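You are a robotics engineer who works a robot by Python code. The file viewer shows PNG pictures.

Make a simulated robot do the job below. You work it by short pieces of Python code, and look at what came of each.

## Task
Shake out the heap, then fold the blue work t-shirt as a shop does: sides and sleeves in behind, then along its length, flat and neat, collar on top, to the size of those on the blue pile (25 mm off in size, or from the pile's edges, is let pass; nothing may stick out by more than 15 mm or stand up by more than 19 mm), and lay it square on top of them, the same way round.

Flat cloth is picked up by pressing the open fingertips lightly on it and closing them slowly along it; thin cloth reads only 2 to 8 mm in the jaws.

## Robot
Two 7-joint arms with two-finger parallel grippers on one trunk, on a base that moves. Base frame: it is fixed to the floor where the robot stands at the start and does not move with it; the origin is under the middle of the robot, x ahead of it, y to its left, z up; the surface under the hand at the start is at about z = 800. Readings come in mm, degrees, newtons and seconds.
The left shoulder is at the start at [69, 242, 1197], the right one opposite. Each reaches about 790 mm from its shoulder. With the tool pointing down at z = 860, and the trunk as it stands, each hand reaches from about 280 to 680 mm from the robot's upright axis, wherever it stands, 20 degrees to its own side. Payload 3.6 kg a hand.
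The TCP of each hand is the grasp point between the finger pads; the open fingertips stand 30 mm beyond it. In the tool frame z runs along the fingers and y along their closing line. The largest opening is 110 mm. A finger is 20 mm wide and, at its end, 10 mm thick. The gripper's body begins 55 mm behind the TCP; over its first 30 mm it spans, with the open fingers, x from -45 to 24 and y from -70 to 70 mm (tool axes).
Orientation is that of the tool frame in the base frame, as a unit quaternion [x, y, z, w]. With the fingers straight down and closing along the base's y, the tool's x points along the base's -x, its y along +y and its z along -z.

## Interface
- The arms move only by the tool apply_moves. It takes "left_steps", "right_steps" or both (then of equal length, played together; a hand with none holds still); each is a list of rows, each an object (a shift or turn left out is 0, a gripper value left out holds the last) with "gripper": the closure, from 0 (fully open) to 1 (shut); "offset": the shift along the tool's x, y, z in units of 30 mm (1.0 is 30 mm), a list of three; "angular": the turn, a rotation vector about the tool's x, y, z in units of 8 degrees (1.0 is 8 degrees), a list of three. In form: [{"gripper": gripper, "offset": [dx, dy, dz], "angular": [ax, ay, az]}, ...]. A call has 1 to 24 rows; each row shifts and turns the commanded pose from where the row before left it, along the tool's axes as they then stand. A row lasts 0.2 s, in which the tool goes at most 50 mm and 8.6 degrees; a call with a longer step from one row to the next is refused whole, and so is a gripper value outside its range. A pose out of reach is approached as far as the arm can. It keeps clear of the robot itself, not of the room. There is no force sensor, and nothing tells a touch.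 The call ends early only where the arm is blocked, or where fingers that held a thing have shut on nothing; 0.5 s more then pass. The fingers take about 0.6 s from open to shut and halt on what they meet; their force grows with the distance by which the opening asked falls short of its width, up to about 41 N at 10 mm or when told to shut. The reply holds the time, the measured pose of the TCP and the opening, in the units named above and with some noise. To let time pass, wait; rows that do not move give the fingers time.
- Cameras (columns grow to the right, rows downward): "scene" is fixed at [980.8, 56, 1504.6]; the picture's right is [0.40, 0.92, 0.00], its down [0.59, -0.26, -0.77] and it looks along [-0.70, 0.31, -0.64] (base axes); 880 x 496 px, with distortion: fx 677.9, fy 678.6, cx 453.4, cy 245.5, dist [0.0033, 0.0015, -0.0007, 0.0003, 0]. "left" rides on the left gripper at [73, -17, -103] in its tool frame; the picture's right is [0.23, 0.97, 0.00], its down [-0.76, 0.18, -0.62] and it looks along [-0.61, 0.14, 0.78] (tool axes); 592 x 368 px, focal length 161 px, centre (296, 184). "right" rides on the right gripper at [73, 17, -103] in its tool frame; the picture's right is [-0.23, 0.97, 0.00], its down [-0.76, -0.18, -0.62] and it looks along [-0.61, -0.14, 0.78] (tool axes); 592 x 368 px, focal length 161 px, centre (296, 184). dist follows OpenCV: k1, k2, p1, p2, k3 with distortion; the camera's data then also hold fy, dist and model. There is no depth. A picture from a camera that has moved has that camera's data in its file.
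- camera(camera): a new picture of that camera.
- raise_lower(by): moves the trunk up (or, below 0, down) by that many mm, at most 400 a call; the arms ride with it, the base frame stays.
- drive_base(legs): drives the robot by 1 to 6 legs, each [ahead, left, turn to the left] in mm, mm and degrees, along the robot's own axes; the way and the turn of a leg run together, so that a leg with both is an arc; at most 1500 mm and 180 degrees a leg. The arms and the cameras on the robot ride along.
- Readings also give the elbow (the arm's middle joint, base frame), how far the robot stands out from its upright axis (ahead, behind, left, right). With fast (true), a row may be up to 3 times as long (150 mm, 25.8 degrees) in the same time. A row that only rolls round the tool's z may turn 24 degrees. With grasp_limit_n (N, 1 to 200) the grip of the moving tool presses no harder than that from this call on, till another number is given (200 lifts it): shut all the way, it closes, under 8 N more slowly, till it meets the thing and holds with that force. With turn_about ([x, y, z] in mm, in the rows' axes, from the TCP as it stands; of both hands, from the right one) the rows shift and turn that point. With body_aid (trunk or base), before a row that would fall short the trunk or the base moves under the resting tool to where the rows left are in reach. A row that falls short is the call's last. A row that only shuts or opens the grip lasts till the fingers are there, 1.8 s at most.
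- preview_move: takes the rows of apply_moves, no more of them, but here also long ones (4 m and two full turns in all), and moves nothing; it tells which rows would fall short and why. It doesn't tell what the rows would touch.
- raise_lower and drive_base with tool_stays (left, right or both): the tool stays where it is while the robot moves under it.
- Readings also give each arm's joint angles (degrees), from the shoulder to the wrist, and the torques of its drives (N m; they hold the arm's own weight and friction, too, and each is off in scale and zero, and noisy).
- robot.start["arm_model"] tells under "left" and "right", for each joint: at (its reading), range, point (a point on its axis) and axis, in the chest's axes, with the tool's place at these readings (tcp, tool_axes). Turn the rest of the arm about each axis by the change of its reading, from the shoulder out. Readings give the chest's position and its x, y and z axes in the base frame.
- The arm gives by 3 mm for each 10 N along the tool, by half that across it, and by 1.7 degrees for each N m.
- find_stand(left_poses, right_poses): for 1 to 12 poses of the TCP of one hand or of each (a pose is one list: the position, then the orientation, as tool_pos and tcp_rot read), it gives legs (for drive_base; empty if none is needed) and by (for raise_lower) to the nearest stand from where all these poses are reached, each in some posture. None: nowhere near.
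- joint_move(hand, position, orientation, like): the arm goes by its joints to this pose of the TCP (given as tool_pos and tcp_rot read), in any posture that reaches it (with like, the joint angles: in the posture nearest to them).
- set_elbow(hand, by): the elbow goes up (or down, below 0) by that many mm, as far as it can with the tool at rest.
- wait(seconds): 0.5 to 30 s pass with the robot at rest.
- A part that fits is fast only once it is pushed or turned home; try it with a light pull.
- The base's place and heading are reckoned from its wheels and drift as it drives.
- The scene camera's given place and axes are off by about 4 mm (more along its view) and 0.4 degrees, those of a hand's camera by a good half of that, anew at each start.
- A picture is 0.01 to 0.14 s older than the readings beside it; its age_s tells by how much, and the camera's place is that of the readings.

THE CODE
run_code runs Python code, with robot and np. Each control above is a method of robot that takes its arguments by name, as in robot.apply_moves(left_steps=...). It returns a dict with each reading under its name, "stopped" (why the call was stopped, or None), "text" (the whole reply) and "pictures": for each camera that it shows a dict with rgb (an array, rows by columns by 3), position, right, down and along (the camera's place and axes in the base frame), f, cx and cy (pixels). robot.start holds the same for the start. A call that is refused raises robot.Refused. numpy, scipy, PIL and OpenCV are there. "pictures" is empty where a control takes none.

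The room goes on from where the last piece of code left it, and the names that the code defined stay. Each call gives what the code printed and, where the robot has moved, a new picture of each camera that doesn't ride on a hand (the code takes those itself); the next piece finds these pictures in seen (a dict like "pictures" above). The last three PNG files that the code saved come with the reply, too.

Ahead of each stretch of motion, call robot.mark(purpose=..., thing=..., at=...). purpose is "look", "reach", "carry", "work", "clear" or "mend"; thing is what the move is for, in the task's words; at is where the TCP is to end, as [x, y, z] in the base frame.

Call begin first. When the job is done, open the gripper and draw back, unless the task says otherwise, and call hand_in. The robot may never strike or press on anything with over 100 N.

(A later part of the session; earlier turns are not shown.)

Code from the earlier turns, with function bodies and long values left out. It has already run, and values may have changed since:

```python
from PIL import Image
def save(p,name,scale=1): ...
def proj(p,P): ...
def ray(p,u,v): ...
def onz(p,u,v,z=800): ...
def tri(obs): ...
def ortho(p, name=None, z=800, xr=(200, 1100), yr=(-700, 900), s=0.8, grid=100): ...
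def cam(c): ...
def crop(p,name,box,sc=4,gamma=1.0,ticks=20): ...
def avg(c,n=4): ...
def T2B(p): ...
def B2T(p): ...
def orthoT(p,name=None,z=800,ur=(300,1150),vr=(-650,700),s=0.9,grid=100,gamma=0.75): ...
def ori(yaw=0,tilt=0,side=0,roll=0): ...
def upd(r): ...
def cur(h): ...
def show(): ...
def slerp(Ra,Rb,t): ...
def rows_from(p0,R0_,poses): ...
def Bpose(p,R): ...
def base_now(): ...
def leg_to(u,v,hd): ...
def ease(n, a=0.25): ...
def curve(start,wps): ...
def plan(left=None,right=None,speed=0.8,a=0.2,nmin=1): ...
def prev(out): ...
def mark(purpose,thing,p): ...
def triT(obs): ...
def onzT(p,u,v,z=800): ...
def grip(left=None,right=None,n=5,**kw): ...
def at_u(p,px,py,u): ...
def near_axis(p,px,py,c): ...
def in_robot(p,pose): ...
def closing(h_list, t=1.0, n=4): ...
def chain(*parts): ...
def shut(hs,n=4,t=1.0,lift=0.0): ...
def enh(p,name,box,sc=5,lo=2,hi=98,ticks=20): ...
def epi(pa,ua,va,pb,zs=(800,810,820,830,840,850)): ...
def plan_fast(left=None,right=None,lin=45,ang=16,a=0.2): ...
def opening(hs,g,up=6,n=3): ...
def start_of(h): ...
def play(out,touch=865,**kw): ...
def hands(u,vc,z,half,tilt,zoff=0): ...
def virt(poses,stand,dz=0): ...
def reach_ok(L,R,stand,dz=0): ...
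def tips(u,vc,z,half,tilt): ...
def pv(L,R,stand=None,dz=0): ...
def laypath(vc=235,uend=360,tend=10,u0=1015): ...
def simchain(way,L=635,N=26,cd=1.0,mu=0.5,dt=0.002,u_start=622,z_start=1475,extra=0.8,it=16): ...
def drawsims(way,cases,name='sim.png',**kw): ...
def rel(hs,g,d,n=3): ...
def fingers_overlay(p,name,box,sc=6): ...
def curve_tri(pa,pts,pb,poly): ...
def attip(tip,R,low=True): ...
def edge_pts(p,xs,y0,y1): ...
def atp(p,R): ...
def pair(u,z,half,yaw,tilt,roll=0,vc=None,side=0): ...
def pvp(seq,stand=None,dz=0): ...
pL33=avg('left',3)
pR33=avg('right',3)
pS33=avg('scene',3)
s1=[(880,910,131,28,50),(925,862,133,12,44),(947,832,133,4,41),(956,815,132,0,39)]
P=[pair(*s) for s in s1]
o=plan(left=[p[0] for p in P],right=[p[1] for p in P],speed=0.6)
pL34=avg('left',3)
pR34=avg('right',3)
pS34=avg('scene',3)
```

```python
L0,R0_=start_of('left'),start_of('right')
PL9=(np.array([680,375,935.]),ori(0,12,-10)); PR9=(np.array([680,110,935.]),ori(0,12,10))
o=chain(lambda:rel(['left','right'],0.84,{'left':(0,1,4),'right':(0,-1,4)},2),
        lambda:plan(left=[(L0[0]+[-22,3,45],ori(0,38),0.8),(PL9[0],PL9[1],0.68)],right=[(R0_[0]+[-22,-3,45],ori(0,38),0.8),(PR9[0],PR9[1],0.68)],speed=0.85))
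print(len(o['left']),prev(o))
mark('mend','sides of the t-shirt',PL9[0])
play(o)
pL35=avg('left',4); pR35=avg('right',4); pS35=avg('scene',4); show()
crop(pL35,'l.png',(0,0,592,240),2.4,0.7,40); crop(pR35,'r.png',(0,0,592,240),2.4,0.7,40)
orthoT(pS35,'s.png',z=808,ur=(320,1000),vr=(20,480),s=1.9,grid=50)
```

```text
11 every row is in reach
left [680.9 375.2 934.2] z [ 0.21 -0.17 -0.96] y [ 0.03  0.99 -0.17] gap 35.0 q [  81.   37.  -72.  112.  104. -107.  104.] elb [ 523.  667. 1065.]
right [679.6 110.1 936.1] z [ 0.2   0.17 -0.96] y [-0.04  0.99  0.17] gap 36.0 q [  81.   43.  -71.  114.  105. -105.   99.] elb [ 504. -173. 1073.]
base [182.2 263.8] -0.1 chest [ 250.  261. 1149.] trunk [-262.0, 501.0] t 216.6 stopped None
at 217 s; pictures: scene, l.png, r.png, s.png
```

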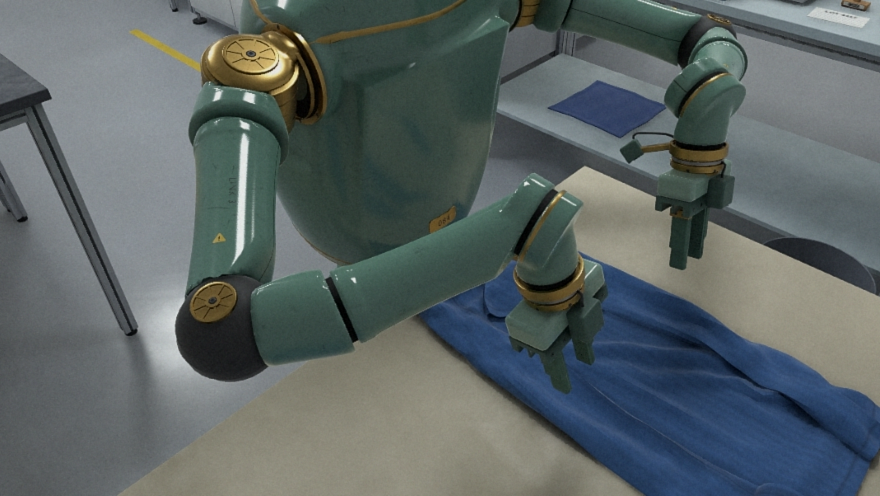

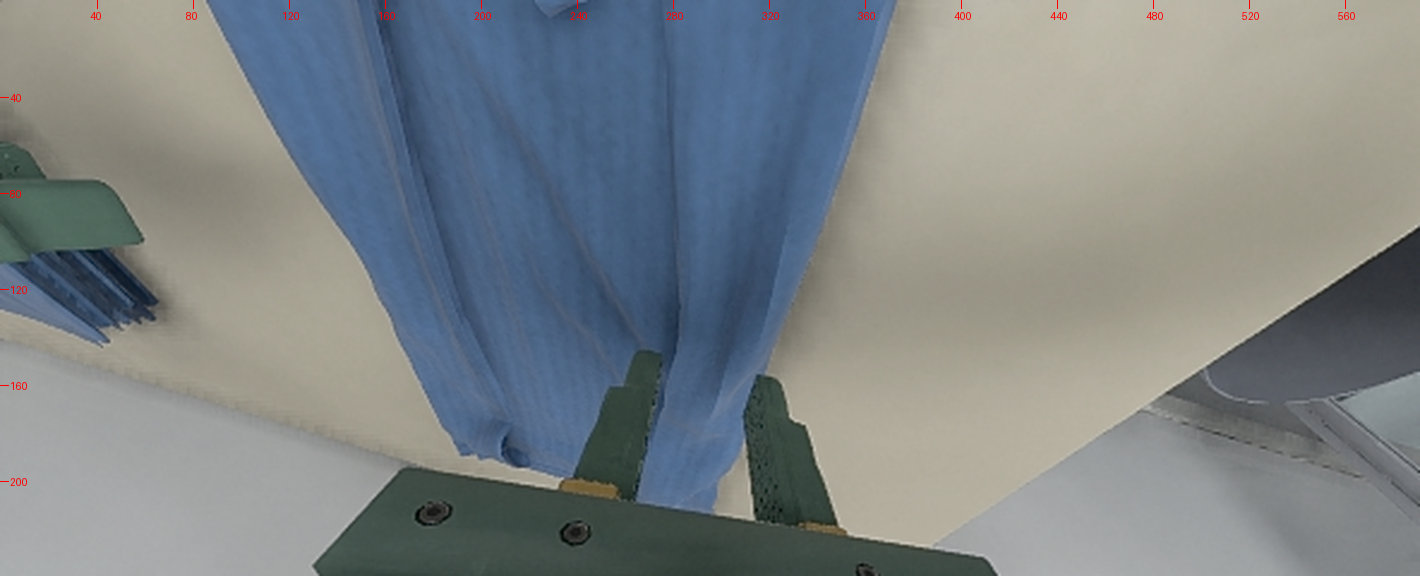

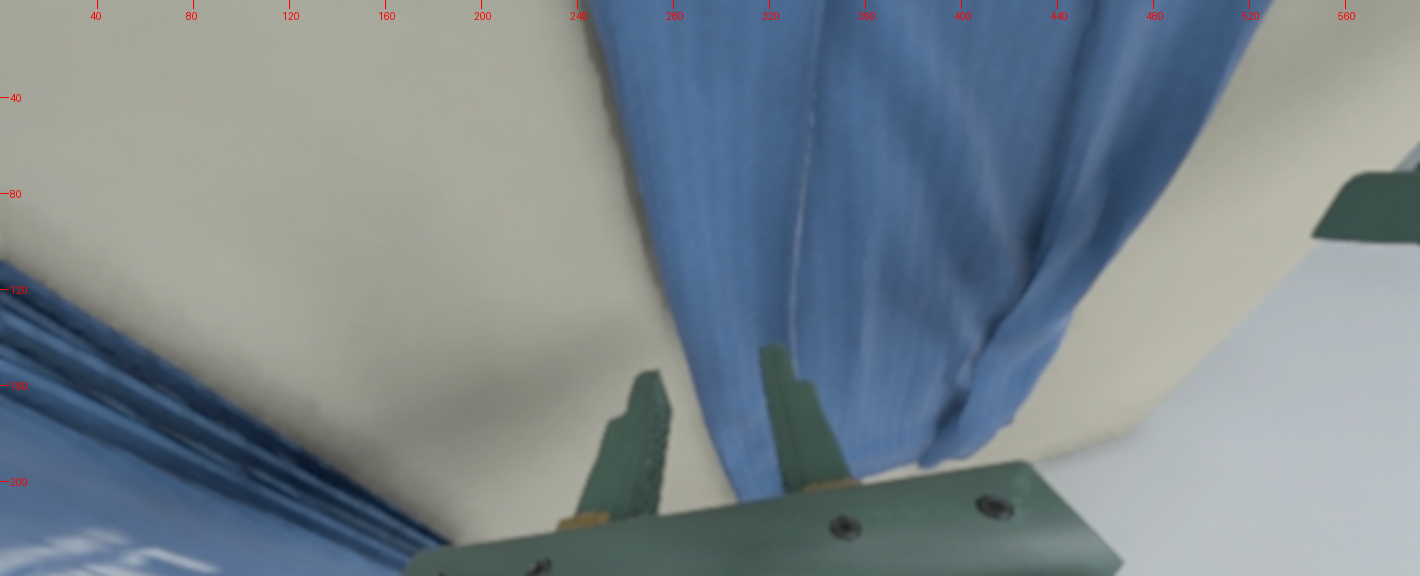

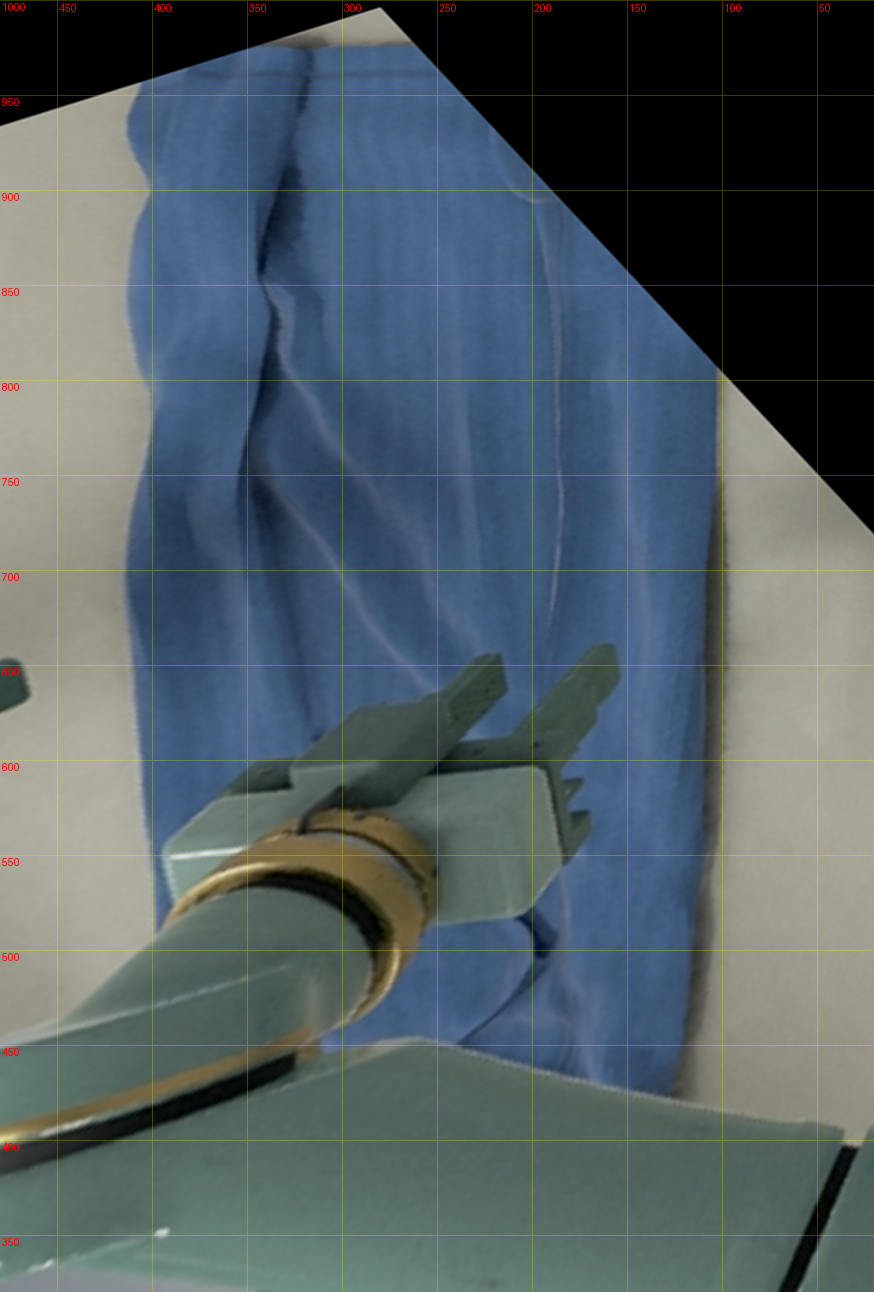

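```python
orthoT(pL35,'a.png',z=808,ur=(560,1000),vr=(70,450),s=1.85,grid=50,gamma=0.65); orthoT(pR35,'b.png',z=810,ur=(560,1000),vr=(70,450),s=1.85,grid=50,gamma=0.65)
Image.fromarray(np.hstack([np.array(Image.open('a.png')),np.array(Image.open('b.png'))])).save('s.png')
crop(pS35,'l.png',(560,250,880,496),4.3,0.6,20)
print(B2T(pL35['position']),B2T(pR35['position']))
```

```text
[ 586.98874494  376.00807613 1021.        ] [ 587.76713136  108.45865245 1024.        ]
at 217 s; pictures: b.png, s.png, l.png
```

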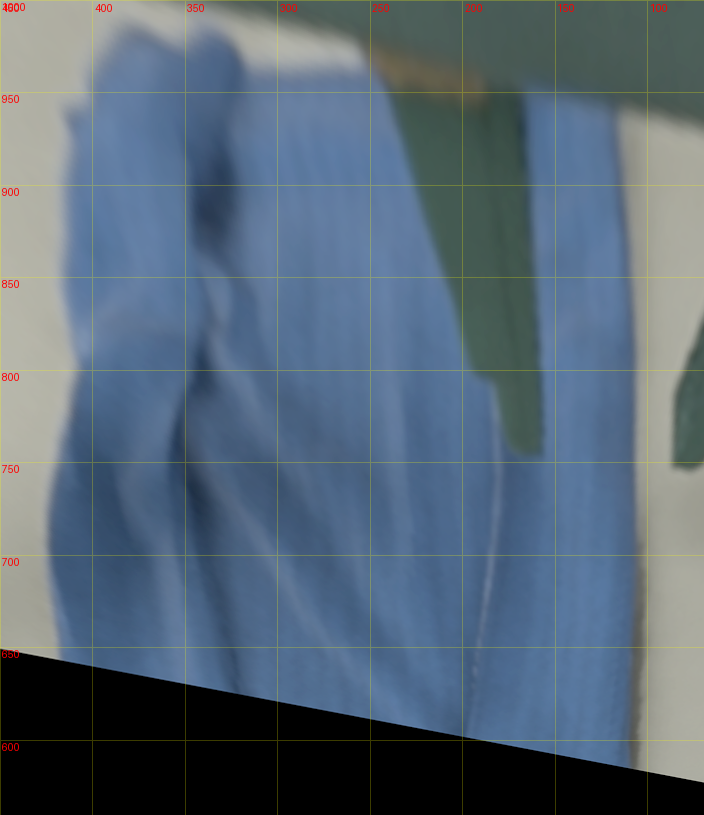

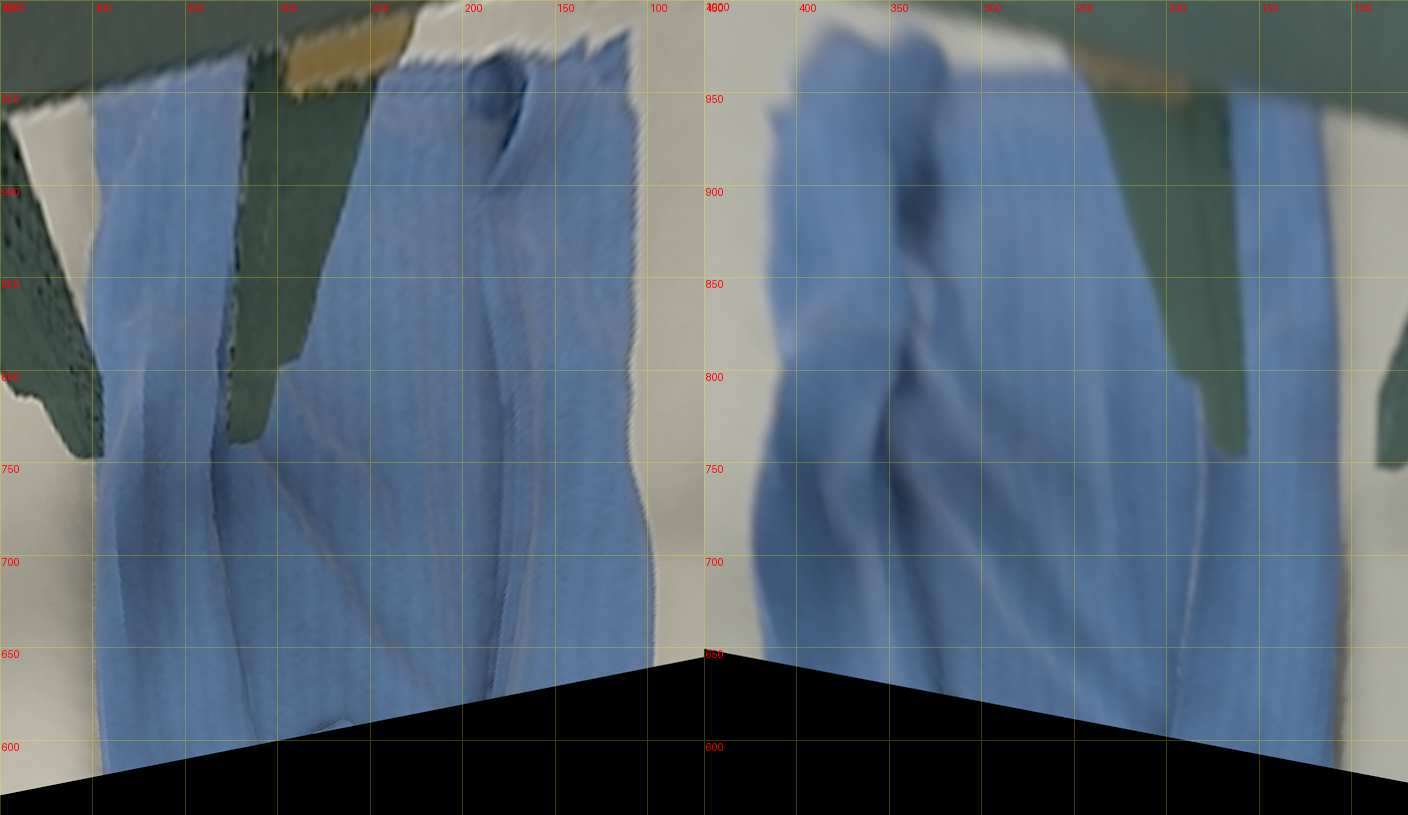

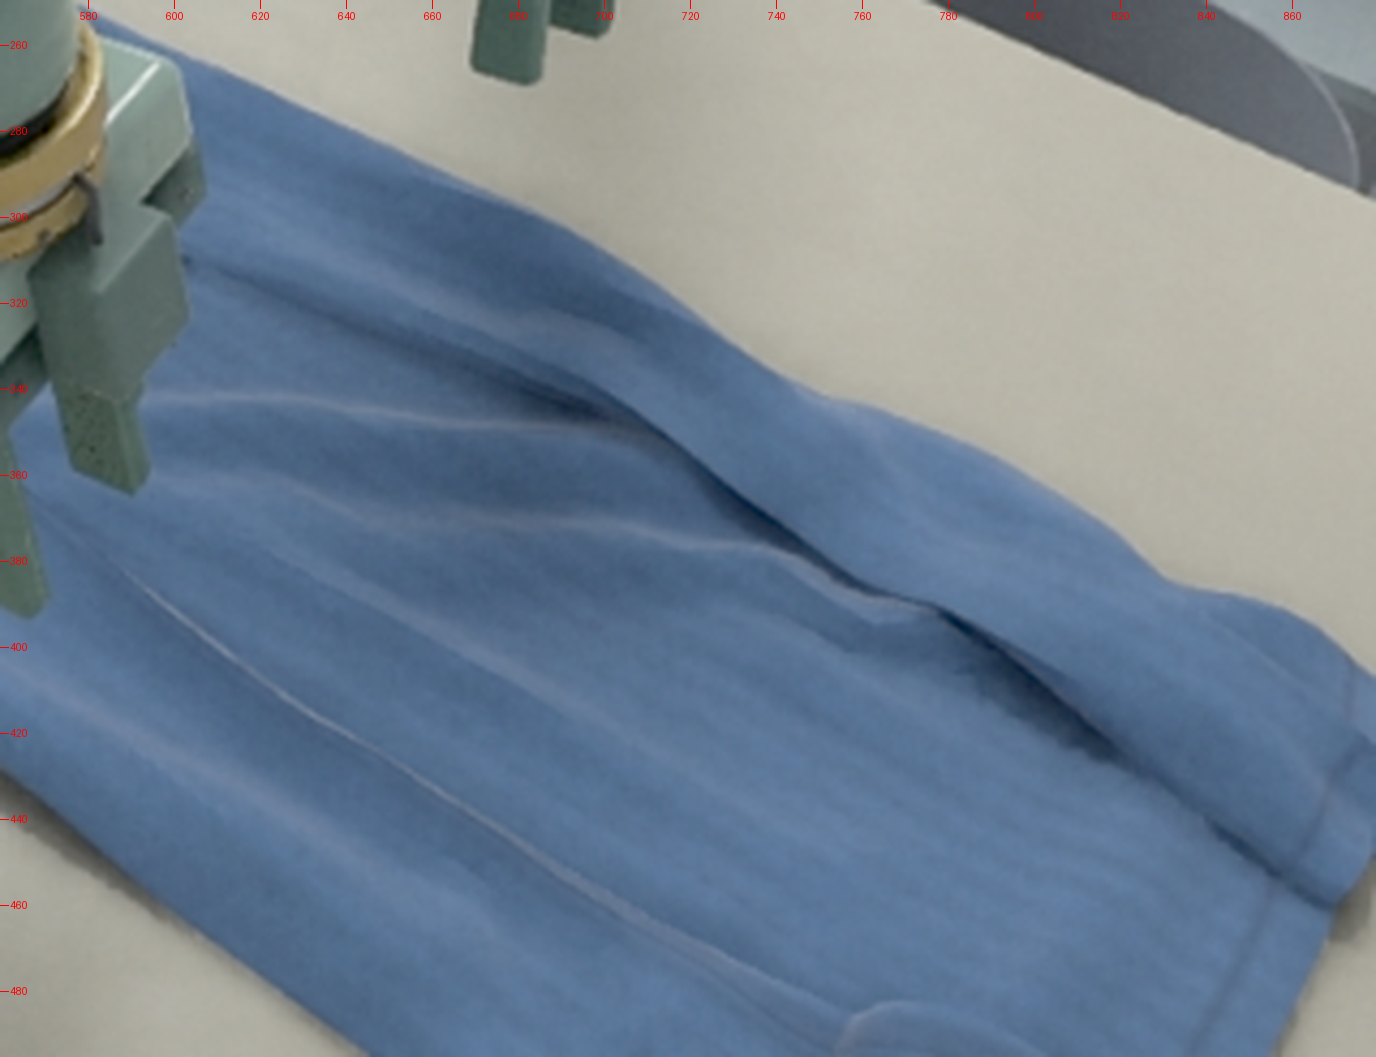

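```python
crop(enh(pL35['rgb']) if False else pL35,'l.png',(110,0,230,150),7,0.6,10); crop(pR35,'r.png',(280,0,400,150),7,0.6,10)
def prof(p,y,x0,x1): return p['rgb'][y-1:y+2,x0:x1].astype(float).mean(0).sum(1).round().astype(int)
for y in (40,80,120):
    print('R',y,dict(zip(range(322,346),prof(pR35,y,322,346).tolist())))
for y,x0 in ((40,150),(80,160),(120,174)):
    print('L',y,dict(zip(range(x0,x0+24),prof(pL35,y,x0,x0+24).tolist())))
```

```text
R 40 {322: 210, 323: 209, 324: 207, 325: 205, 326: 202, 327: 201, 328: 199, 329: 199, 330: 198, 331: 195, 332: 192, 333: 191, 334: 189, 335: 188, 336: 190, 337: 190, 338: 188, 339: 189, 340: 177, 341: 170, 342: 173, 343: 179, 344: 186, 345: 195}
R 80 {322: 201, 323: 199, 324: 198, 325: 198, 326: 192, 327: 187, 328: 185, 329: 182, 330: 185, 331: 191, 332: 195, 333: 211, 334: 229, 335: 215, 336: 186, 337: 180, 338: 187, 339: 191, 340: 195, 341: 197, 342: 197, 343: 195, 344: 197, 345: 201}
R 120 {322: 185, 323: 180, 324: 178, 325: 172, 326: 169, 327: 173, 328: 183, 329: 202, 330: 225, 331: 222, 332: 201, 333: 191, 334: 197, 335: 199, 336: 198, 337: 197, 338: 203, 339: 206, 340: 213, 341: 217, 342: 220, 343: 220, 344: 218, 345: 212}
L 40 {150: 226, 151: 232, 152: 239, 153: 240, 154: 244, 155: 232, 156: 221, 157: 235, 158: 212, 159: 181, 160: 198, 161: 198, 162: 198, 163: 209, 164: 202, 165: 153, 166: 160, 167: 154, 168: 139, 169: 138, 170: 142, 171: 150, 172: 156, 173: 172}
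L 80 {160: 223, 161: 225, 162: 220, 163: 218, 164: 217, 165: 215, 166: 230, 167: 233, 168: 196, 169: 196, 170: 199, 171: 198, 172: 199, 173: 207, 174: 180, 175: 178, 176: 183, 177: 182, 178: 138, 179: 138, 180: 150, 181: 161, 182: 169, 183: 177}
L 120 {174: 222, 175: 222, 176: 215, 177: 208, 178: 204, 179: 203, 180: 218, 181: 215, 182: 199, 183: 206, 184: 202, 185: 202, 186: 203, 187: 182, 188: 185, 189: 181, 190: 151, 191: 157, 192: 160, 193: 164, 194: 172, 195: 180, 196: 194, 197: 209}
at 217 s; pictures: l.png, r.png
```

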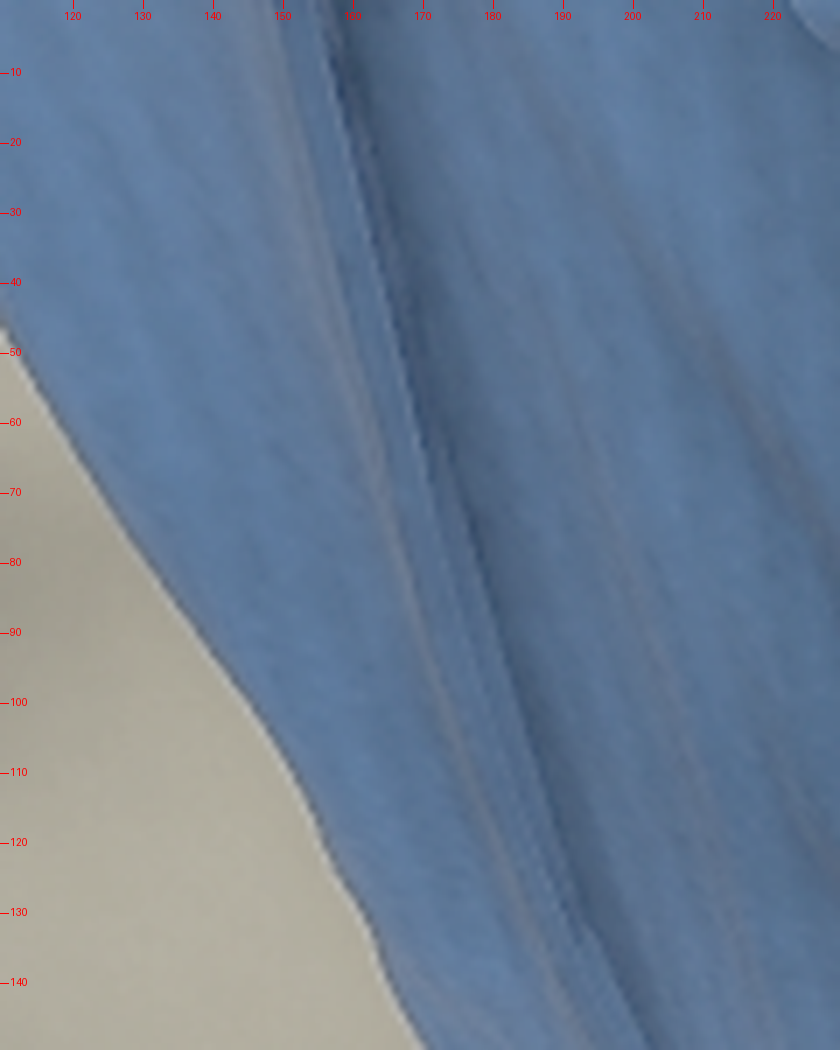

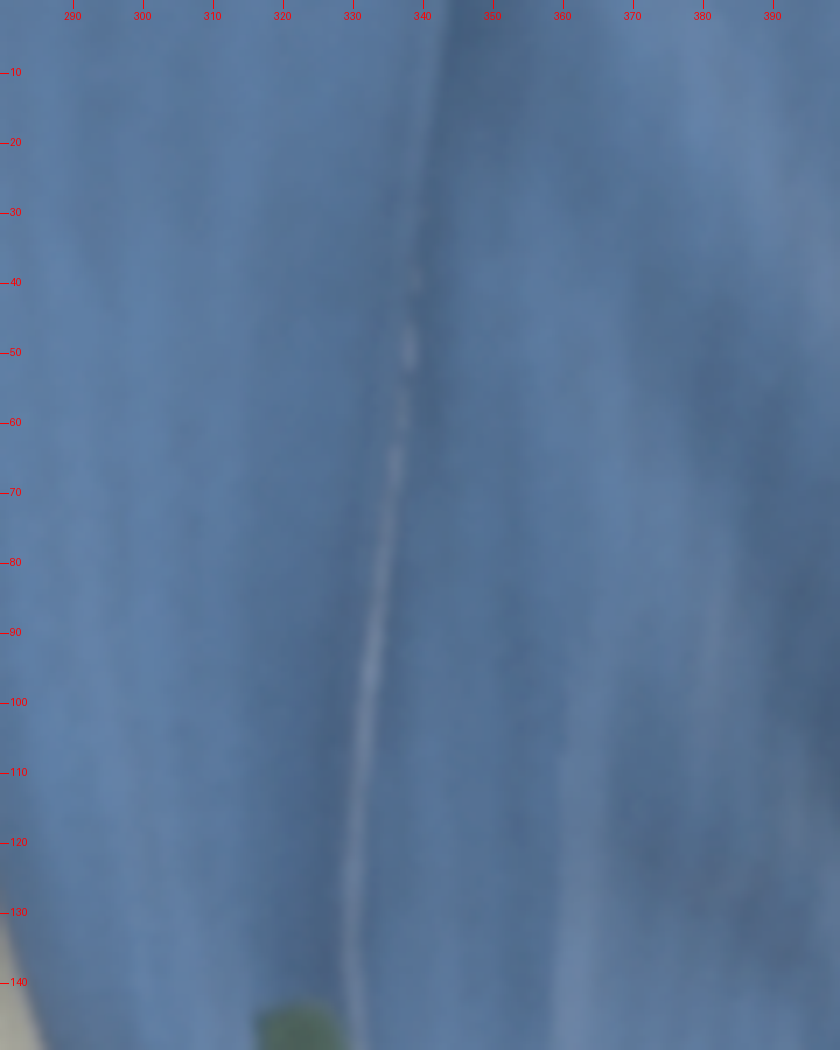

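```python
ptsR=[(339.5,40),(334,80),(330.5,120)]
for nm,poly in (('ridge',[(149,0),(157.5,40),(167.5,80),(181.5,120),(193,150)]),('mid',[(155.5,0),(164.5,40),(173.5,80),(186.5,120),(200,150)]),('low',[(158,0),(167.5,40),(177.5,80),(189.5,120),(203,150)])):
    print(nm,curve_tri(pR35,ptsR,pL35,poly))
print('scene',curve_tri(pR35,ptsR,pS35,[(570,372),(592,386),(630,414),(675,441),(720,468)]))
print('left edge',curve_tri(pS35,[(640,322),(670,332),(700,341),(720,355),(745,375),(775,390)],pL35,[(276,0),(277,40),(280,90),(282,130),(279,160),(272,175)]))
# rims
print('L rim',curve_tri(pS35,[(660,290),(690,303),(720,323)],pR35,[(529,0),(506,40),(482,80),(449,125),(436,150)]))
```

```text
ridge [([627.0, 190.0, 822.0], 0.3), ([662.0, 184.0, 823.0], 0.5), ([710.0, 178.0, 822.0], 0.5)]
mid [([629.0, 192.0, 816.0], 0.5), ([664.0, 186.0, 816.0], 0.1), ([714.0, 181.0, 816.0], 0.2)]
low [([629.0, 193.0, 814.0], 0.3), ([666.0, 188.0, 812.0], 0.4), ([717.0, 182.0, 811.0], 0.3)]
scene [([633.0, 201.0, 795.0], 4.1), ([667.0, 189.0, 808.0], 0.1), ([714.0, 180.0, 818.0], 0.2)]
left edge [([665.0, 324.0, 814.0], 0.3), ([706.0, 333.0, 816.0], 0.7), ([746.0, 338.0, 825.0], 0.4), ([776.0, 338.0, 820.0], 0.1), ([815.0, 330.0, 818.0], 0.2), ([852.0, 339.0, 812.0], 10.7)]
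L rim [([665.0, 366.0, 846.0], 0.2), ([705.0, 383.0, 836.0], 0.2), ([753.0, 378.0, 834.0], 0.3)]
at 217 s; pictures: none, as the robot has not moved
```

```python
def tipc(tip,R): return (np.array(tip,float)-30*R[:,2],R)
RL=ori(8,8,24)
A=tipc((730,340.5,817.5),RL); A0=(A[0]-32*RL[:,2]+[0,-3,0],RL)
o=plan(left=[(A0[0],A0[1],0.77),(A[0],A[1],0.77)],speed=0.6)
print(len(o['left']),prev(o))
mark('mend','left side of the t-shirt',A[0])
play(o)
pL36=avg('left',3); pR36=avg('right',3); pS36=avg('scene',3); show()
crop(pL36,'l.png',(200,60,400,220),6,0.6,20); crop(pR36,'r.png',(360,40,560,200),6,0.6,20)
crop(pS36,'s.png',(620,270,780,400),7,0.6,20)
```

```text
9 every row is in reach
left [727.1 327.4 844.9] z [ 0.07  0.42 -0.91] y [-0.18  0.9   0.4 ] gap 25.9 q [  88.    4.  -95.   69.  111. -126.  120.] elb [ 573.  496. 1073.]
right [679.4 109.6 935.7] z [ 0.2   0.17 -0.96] y [-0.04  0.98  0.17] gap 36.0 q [  81.   43.  -71.  114.  105. -105.   99.] elb [ 504. -174. 1072.]
base [182.2 263.8] -0.1 chest [ 250.  261. 1149.] trunk [-262.0, 501.0] t 218.9 stopped None
at 219 s; pictures: scene, l.png, r.png, s.png
```

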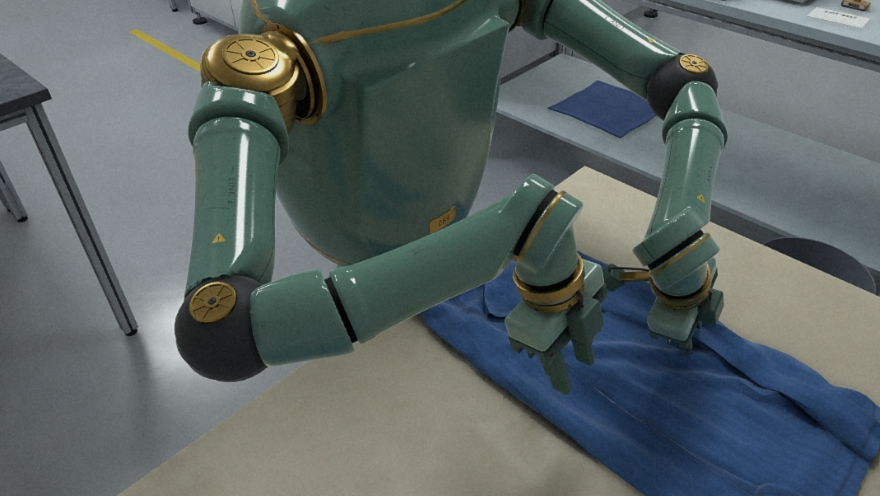

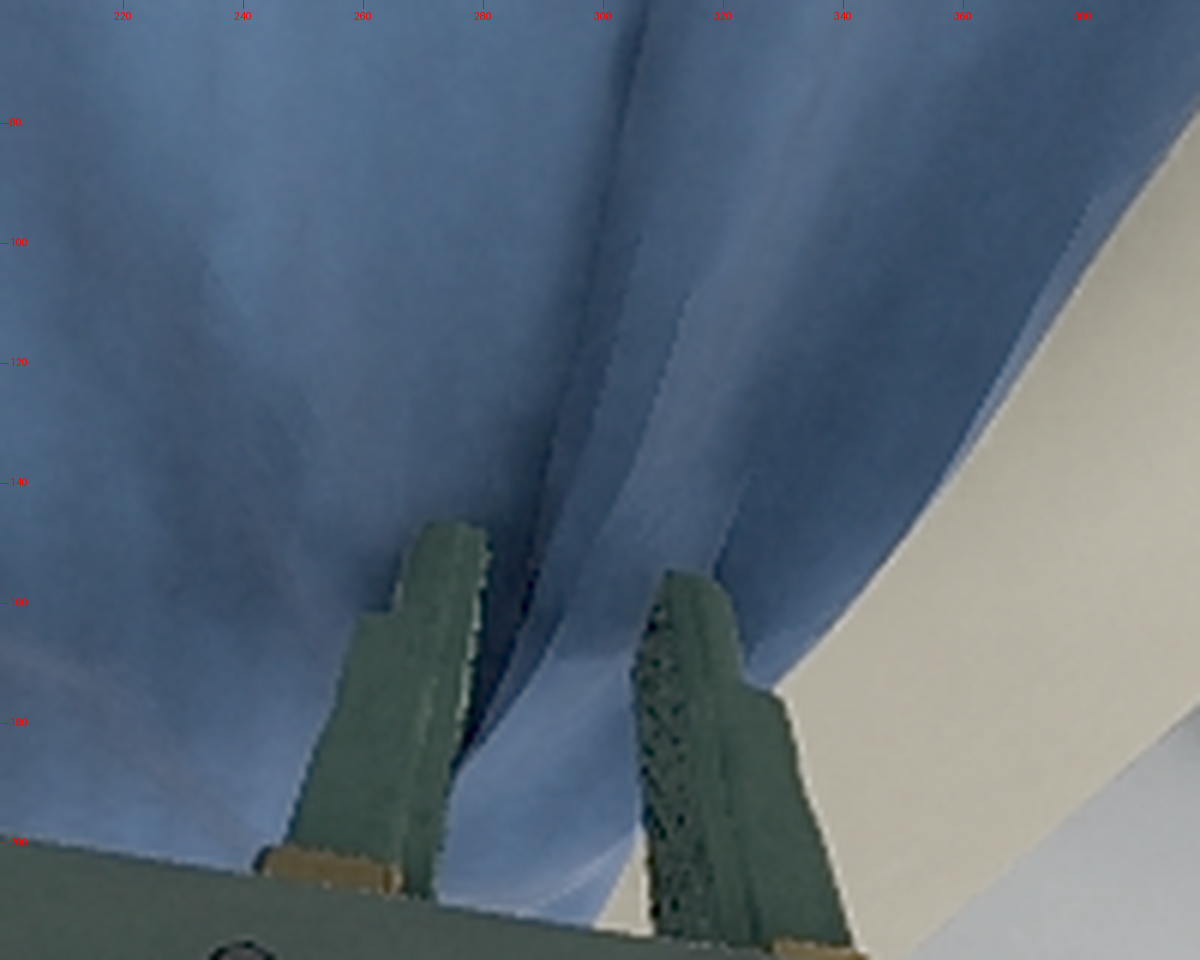

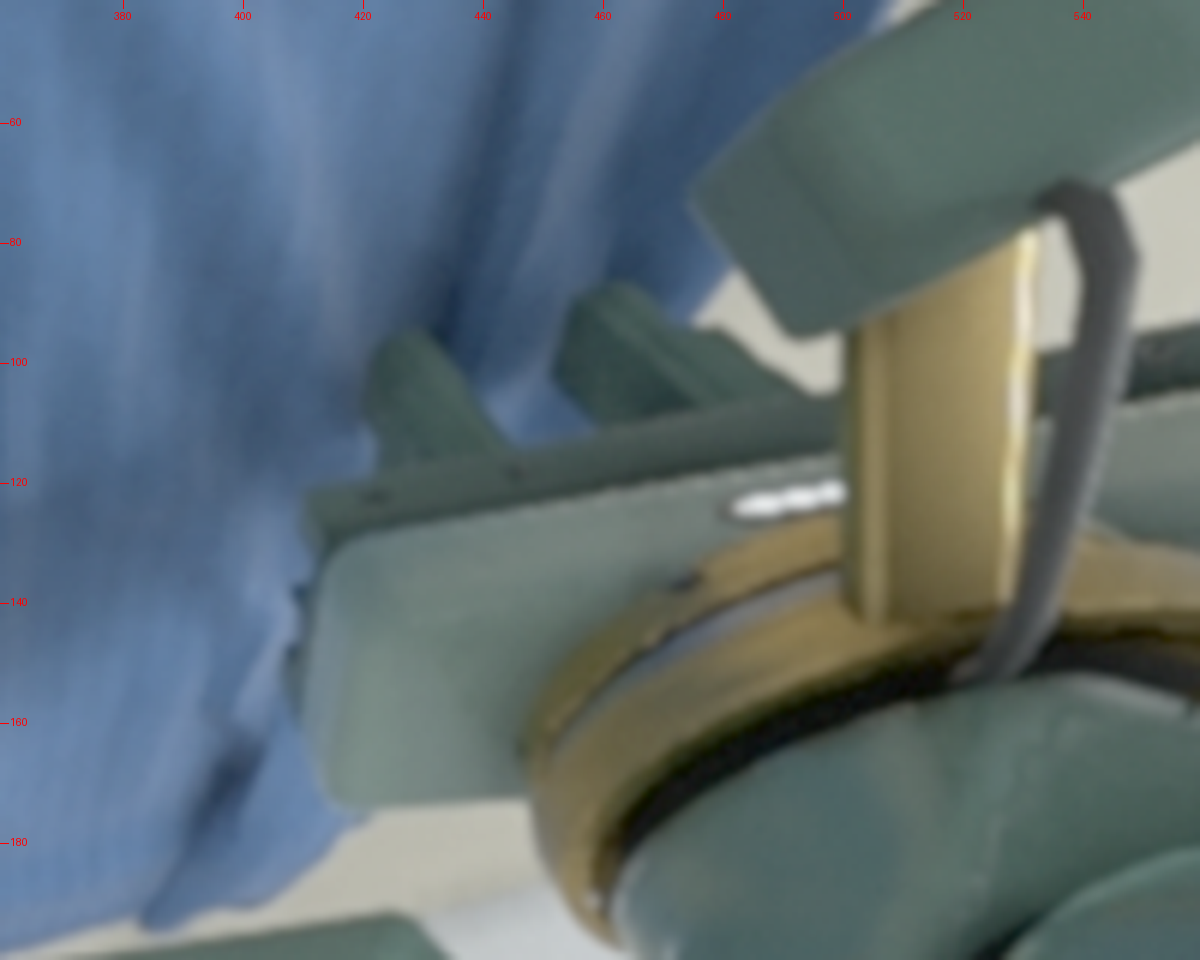

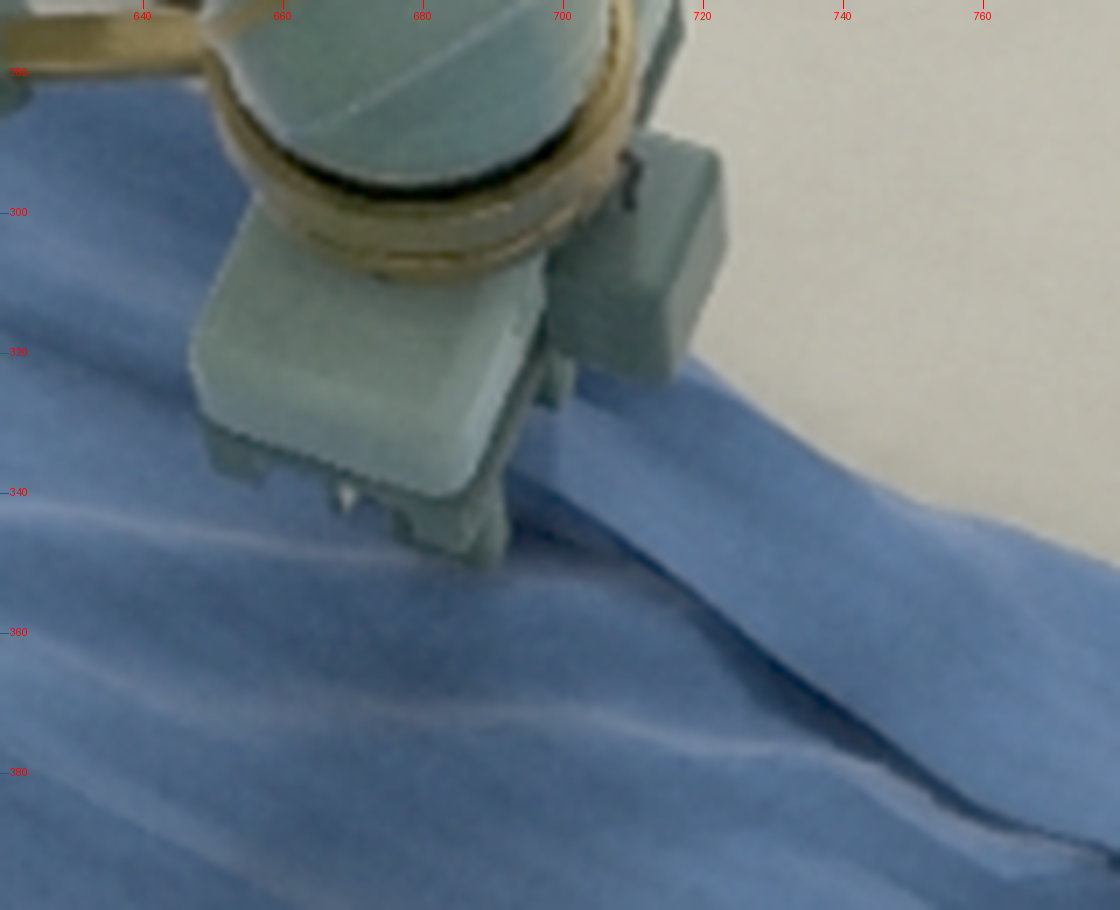

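```python
e36=[(304,80),(297,110),(291,140),(287,162),(281,178)]
print(curve_tri(pL36,e36,pL35,[(276,0),(277,40),(280,90),(282,130),(279,160),(272,175)]))
print(curve_tri(pL36,e36,pS35,[(603,310),(640,323),(670,333),(690,338),(700,341),(720,355),(745,375),(775,390)]))
p,R=cur('left')
for q in curve_tri(pL36,e36,pS35,[(603,310),(640,323),(670,333),(690,338),(700,341),(720,355),(745,375),(775,390)]):
    print((R.T@(np.array(q[0])-p)).round(1))
```

```text
[([670.0, 323.0, 807.0], 0.1), ([690.0, 327.0, 808.0], 0.4), ([716.0, 332.0, 809.0], 0.1), ([738.0, 336.0, 814.0], 0.2), ([759.0, 336.0, 815.0], 0.2)]
[([668.0, 316.0, 821.0], 0.3), ([685.0, 318.0, 823.0], 0.1), ([706.0, 321.0, 826.0], 0.1), ([725.0, 324.0, 830.0], 0.2), ([735.0, 320.0, 838.0], 0.1)]
[62.8 -9.4 12.6]
[45.6 -9.8 12.9]
[24.2 -9.6 12.9]
[ 4.6 -8.7 11.9]
[ -5.8 -10.8   3.7]
at 219 s; pictures: none, as the robot has not moved
```

```python
RL2=ori(8,8,20)
A1=tipc((730,342,813.3),RL2)
o={'left':[(A1[0]+[0,0,0.5],RL2,0.79),(A1[0],RL2,0.81),(A1[0],RL2,1.0)]}
mark('mend','left side of the t-shirt',A1[0])
play(o)
pL37=avg('left',3); show()
crop(pL37,'l.png',(200,60,400,220),6,0.6,20)
```

```text
left [726.8 330.7 841.9] z [ 0.08  0.35 -0.93] y [-0.17  0.93  0.34] gap 1.8 q [  86.    7.  -93.   73.  108. -122.  118.] elb [ 571.  512. 1068.]
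right [679.4 109.7 935.7] z [ 0.2   0.17 -0.96] y [-0.04  0.98  0.17] gap 36.0 q [  81.   43.  -71.  114.  105. -105.   99.] elb [ 504. -174. 1072.]
base [182.2 263.8] -0.1 chest [ 250.  261. 1149.] trunk [-262.0, 501.0] t 220.2 stopped None
at 220 s; pictures: scene, l.png
```

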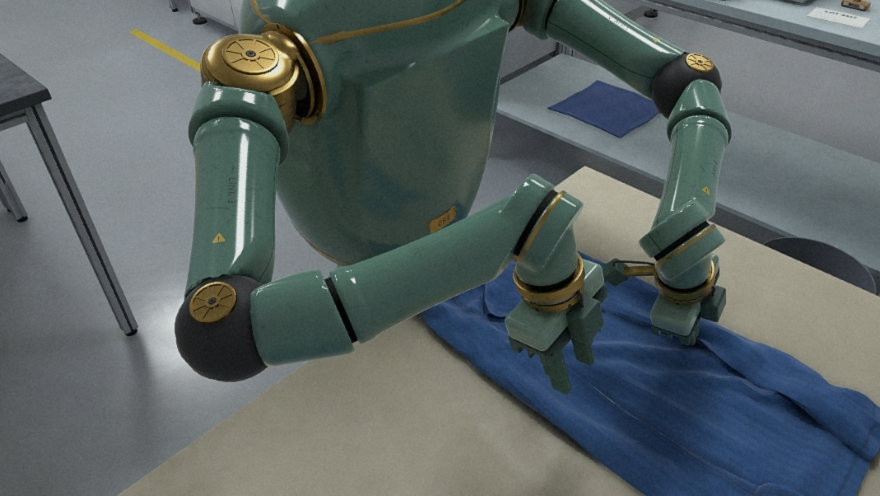

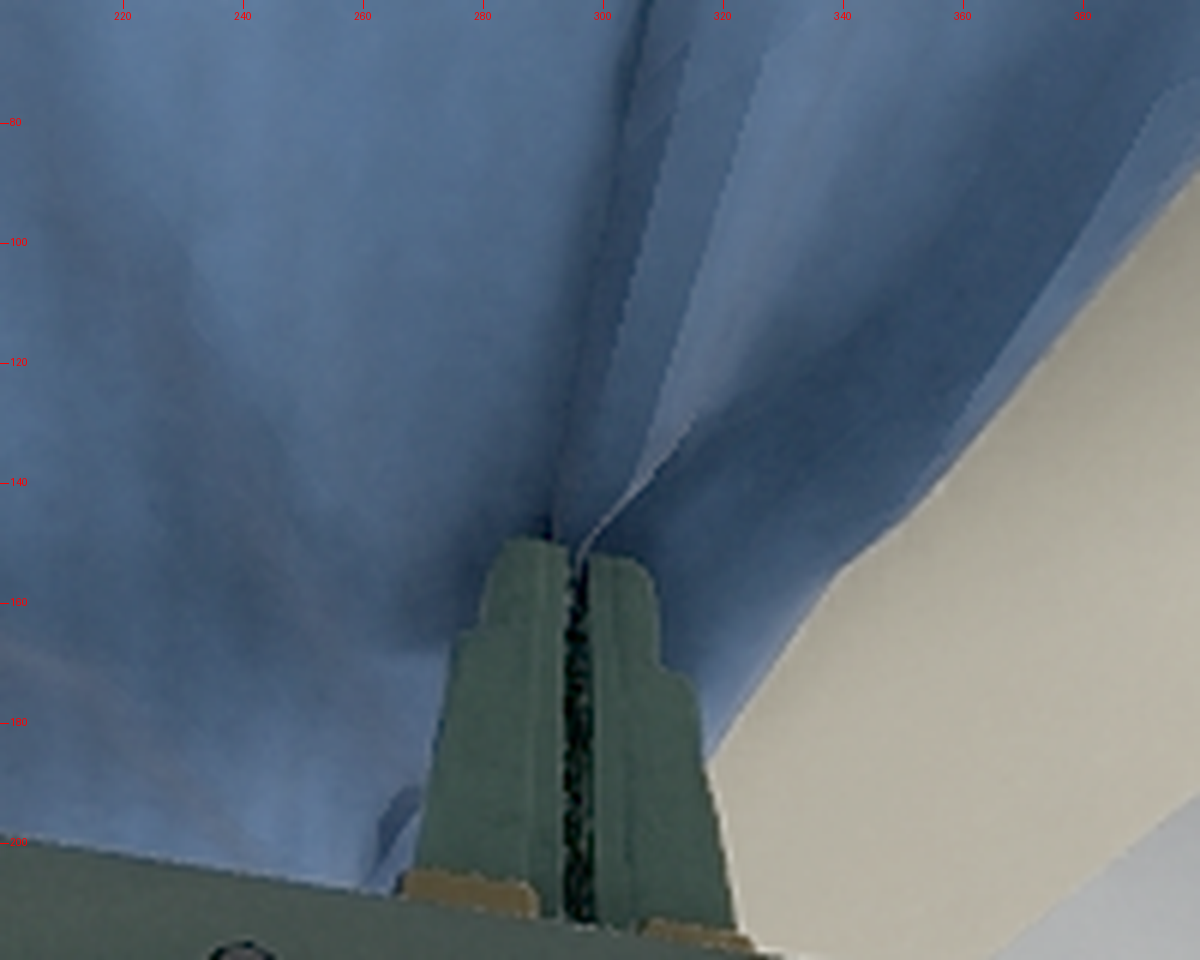

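```python
A2=tipc((730,313,819),ori(0,8,-4))
o=plan(left=[tipc((730,341,838),ori(5,8,12)),tipc((730,326,843),ori(2,8,4)),A2],speed=0.4)
print(len(o['left']),prev(o))
mark('mend','left side of the t-shirt',A2[0])
play(o)
pL38=avg('left',3); pR38=avg('right',3); pS38=avg('scene',3); show()
crop(pL38,'l.png',(100,0,500,240),3.4,0.6,20); crop(pR38,'r.png',(200,0,592,240),3.4,0.6,20)
orthoT(pS38,'s.png',z=808,ur=(500,1000),vr=(20,480),s=2.2,grid=50)
```

```text
8 every row is in reach
left [725.6 314.5 849.4] z [ 0.14 -0.07 -0.99] y [ 0.01  1.   -0.07] gap 1.8 q [  79.   19.  -79.   87.   96. -103.   97.] elb [ 553.  579. 1037.]
right [679.4 109.6 935.7] z [ 0.2   0.17 -0.96] y [-0.04  0.98  0.17] gap 36.0 q [  81.   43.  -71.  114.  105. -105.   99.] elb [ 504. -174. 1073.]
base [182.2 263.8] -0.1 chest [ 250.  261. 1149.] trunk [-262.0, 501.0] t 222.5 stopped None
at 222 s; pictures: scene, l.png, r.png, s.png
```

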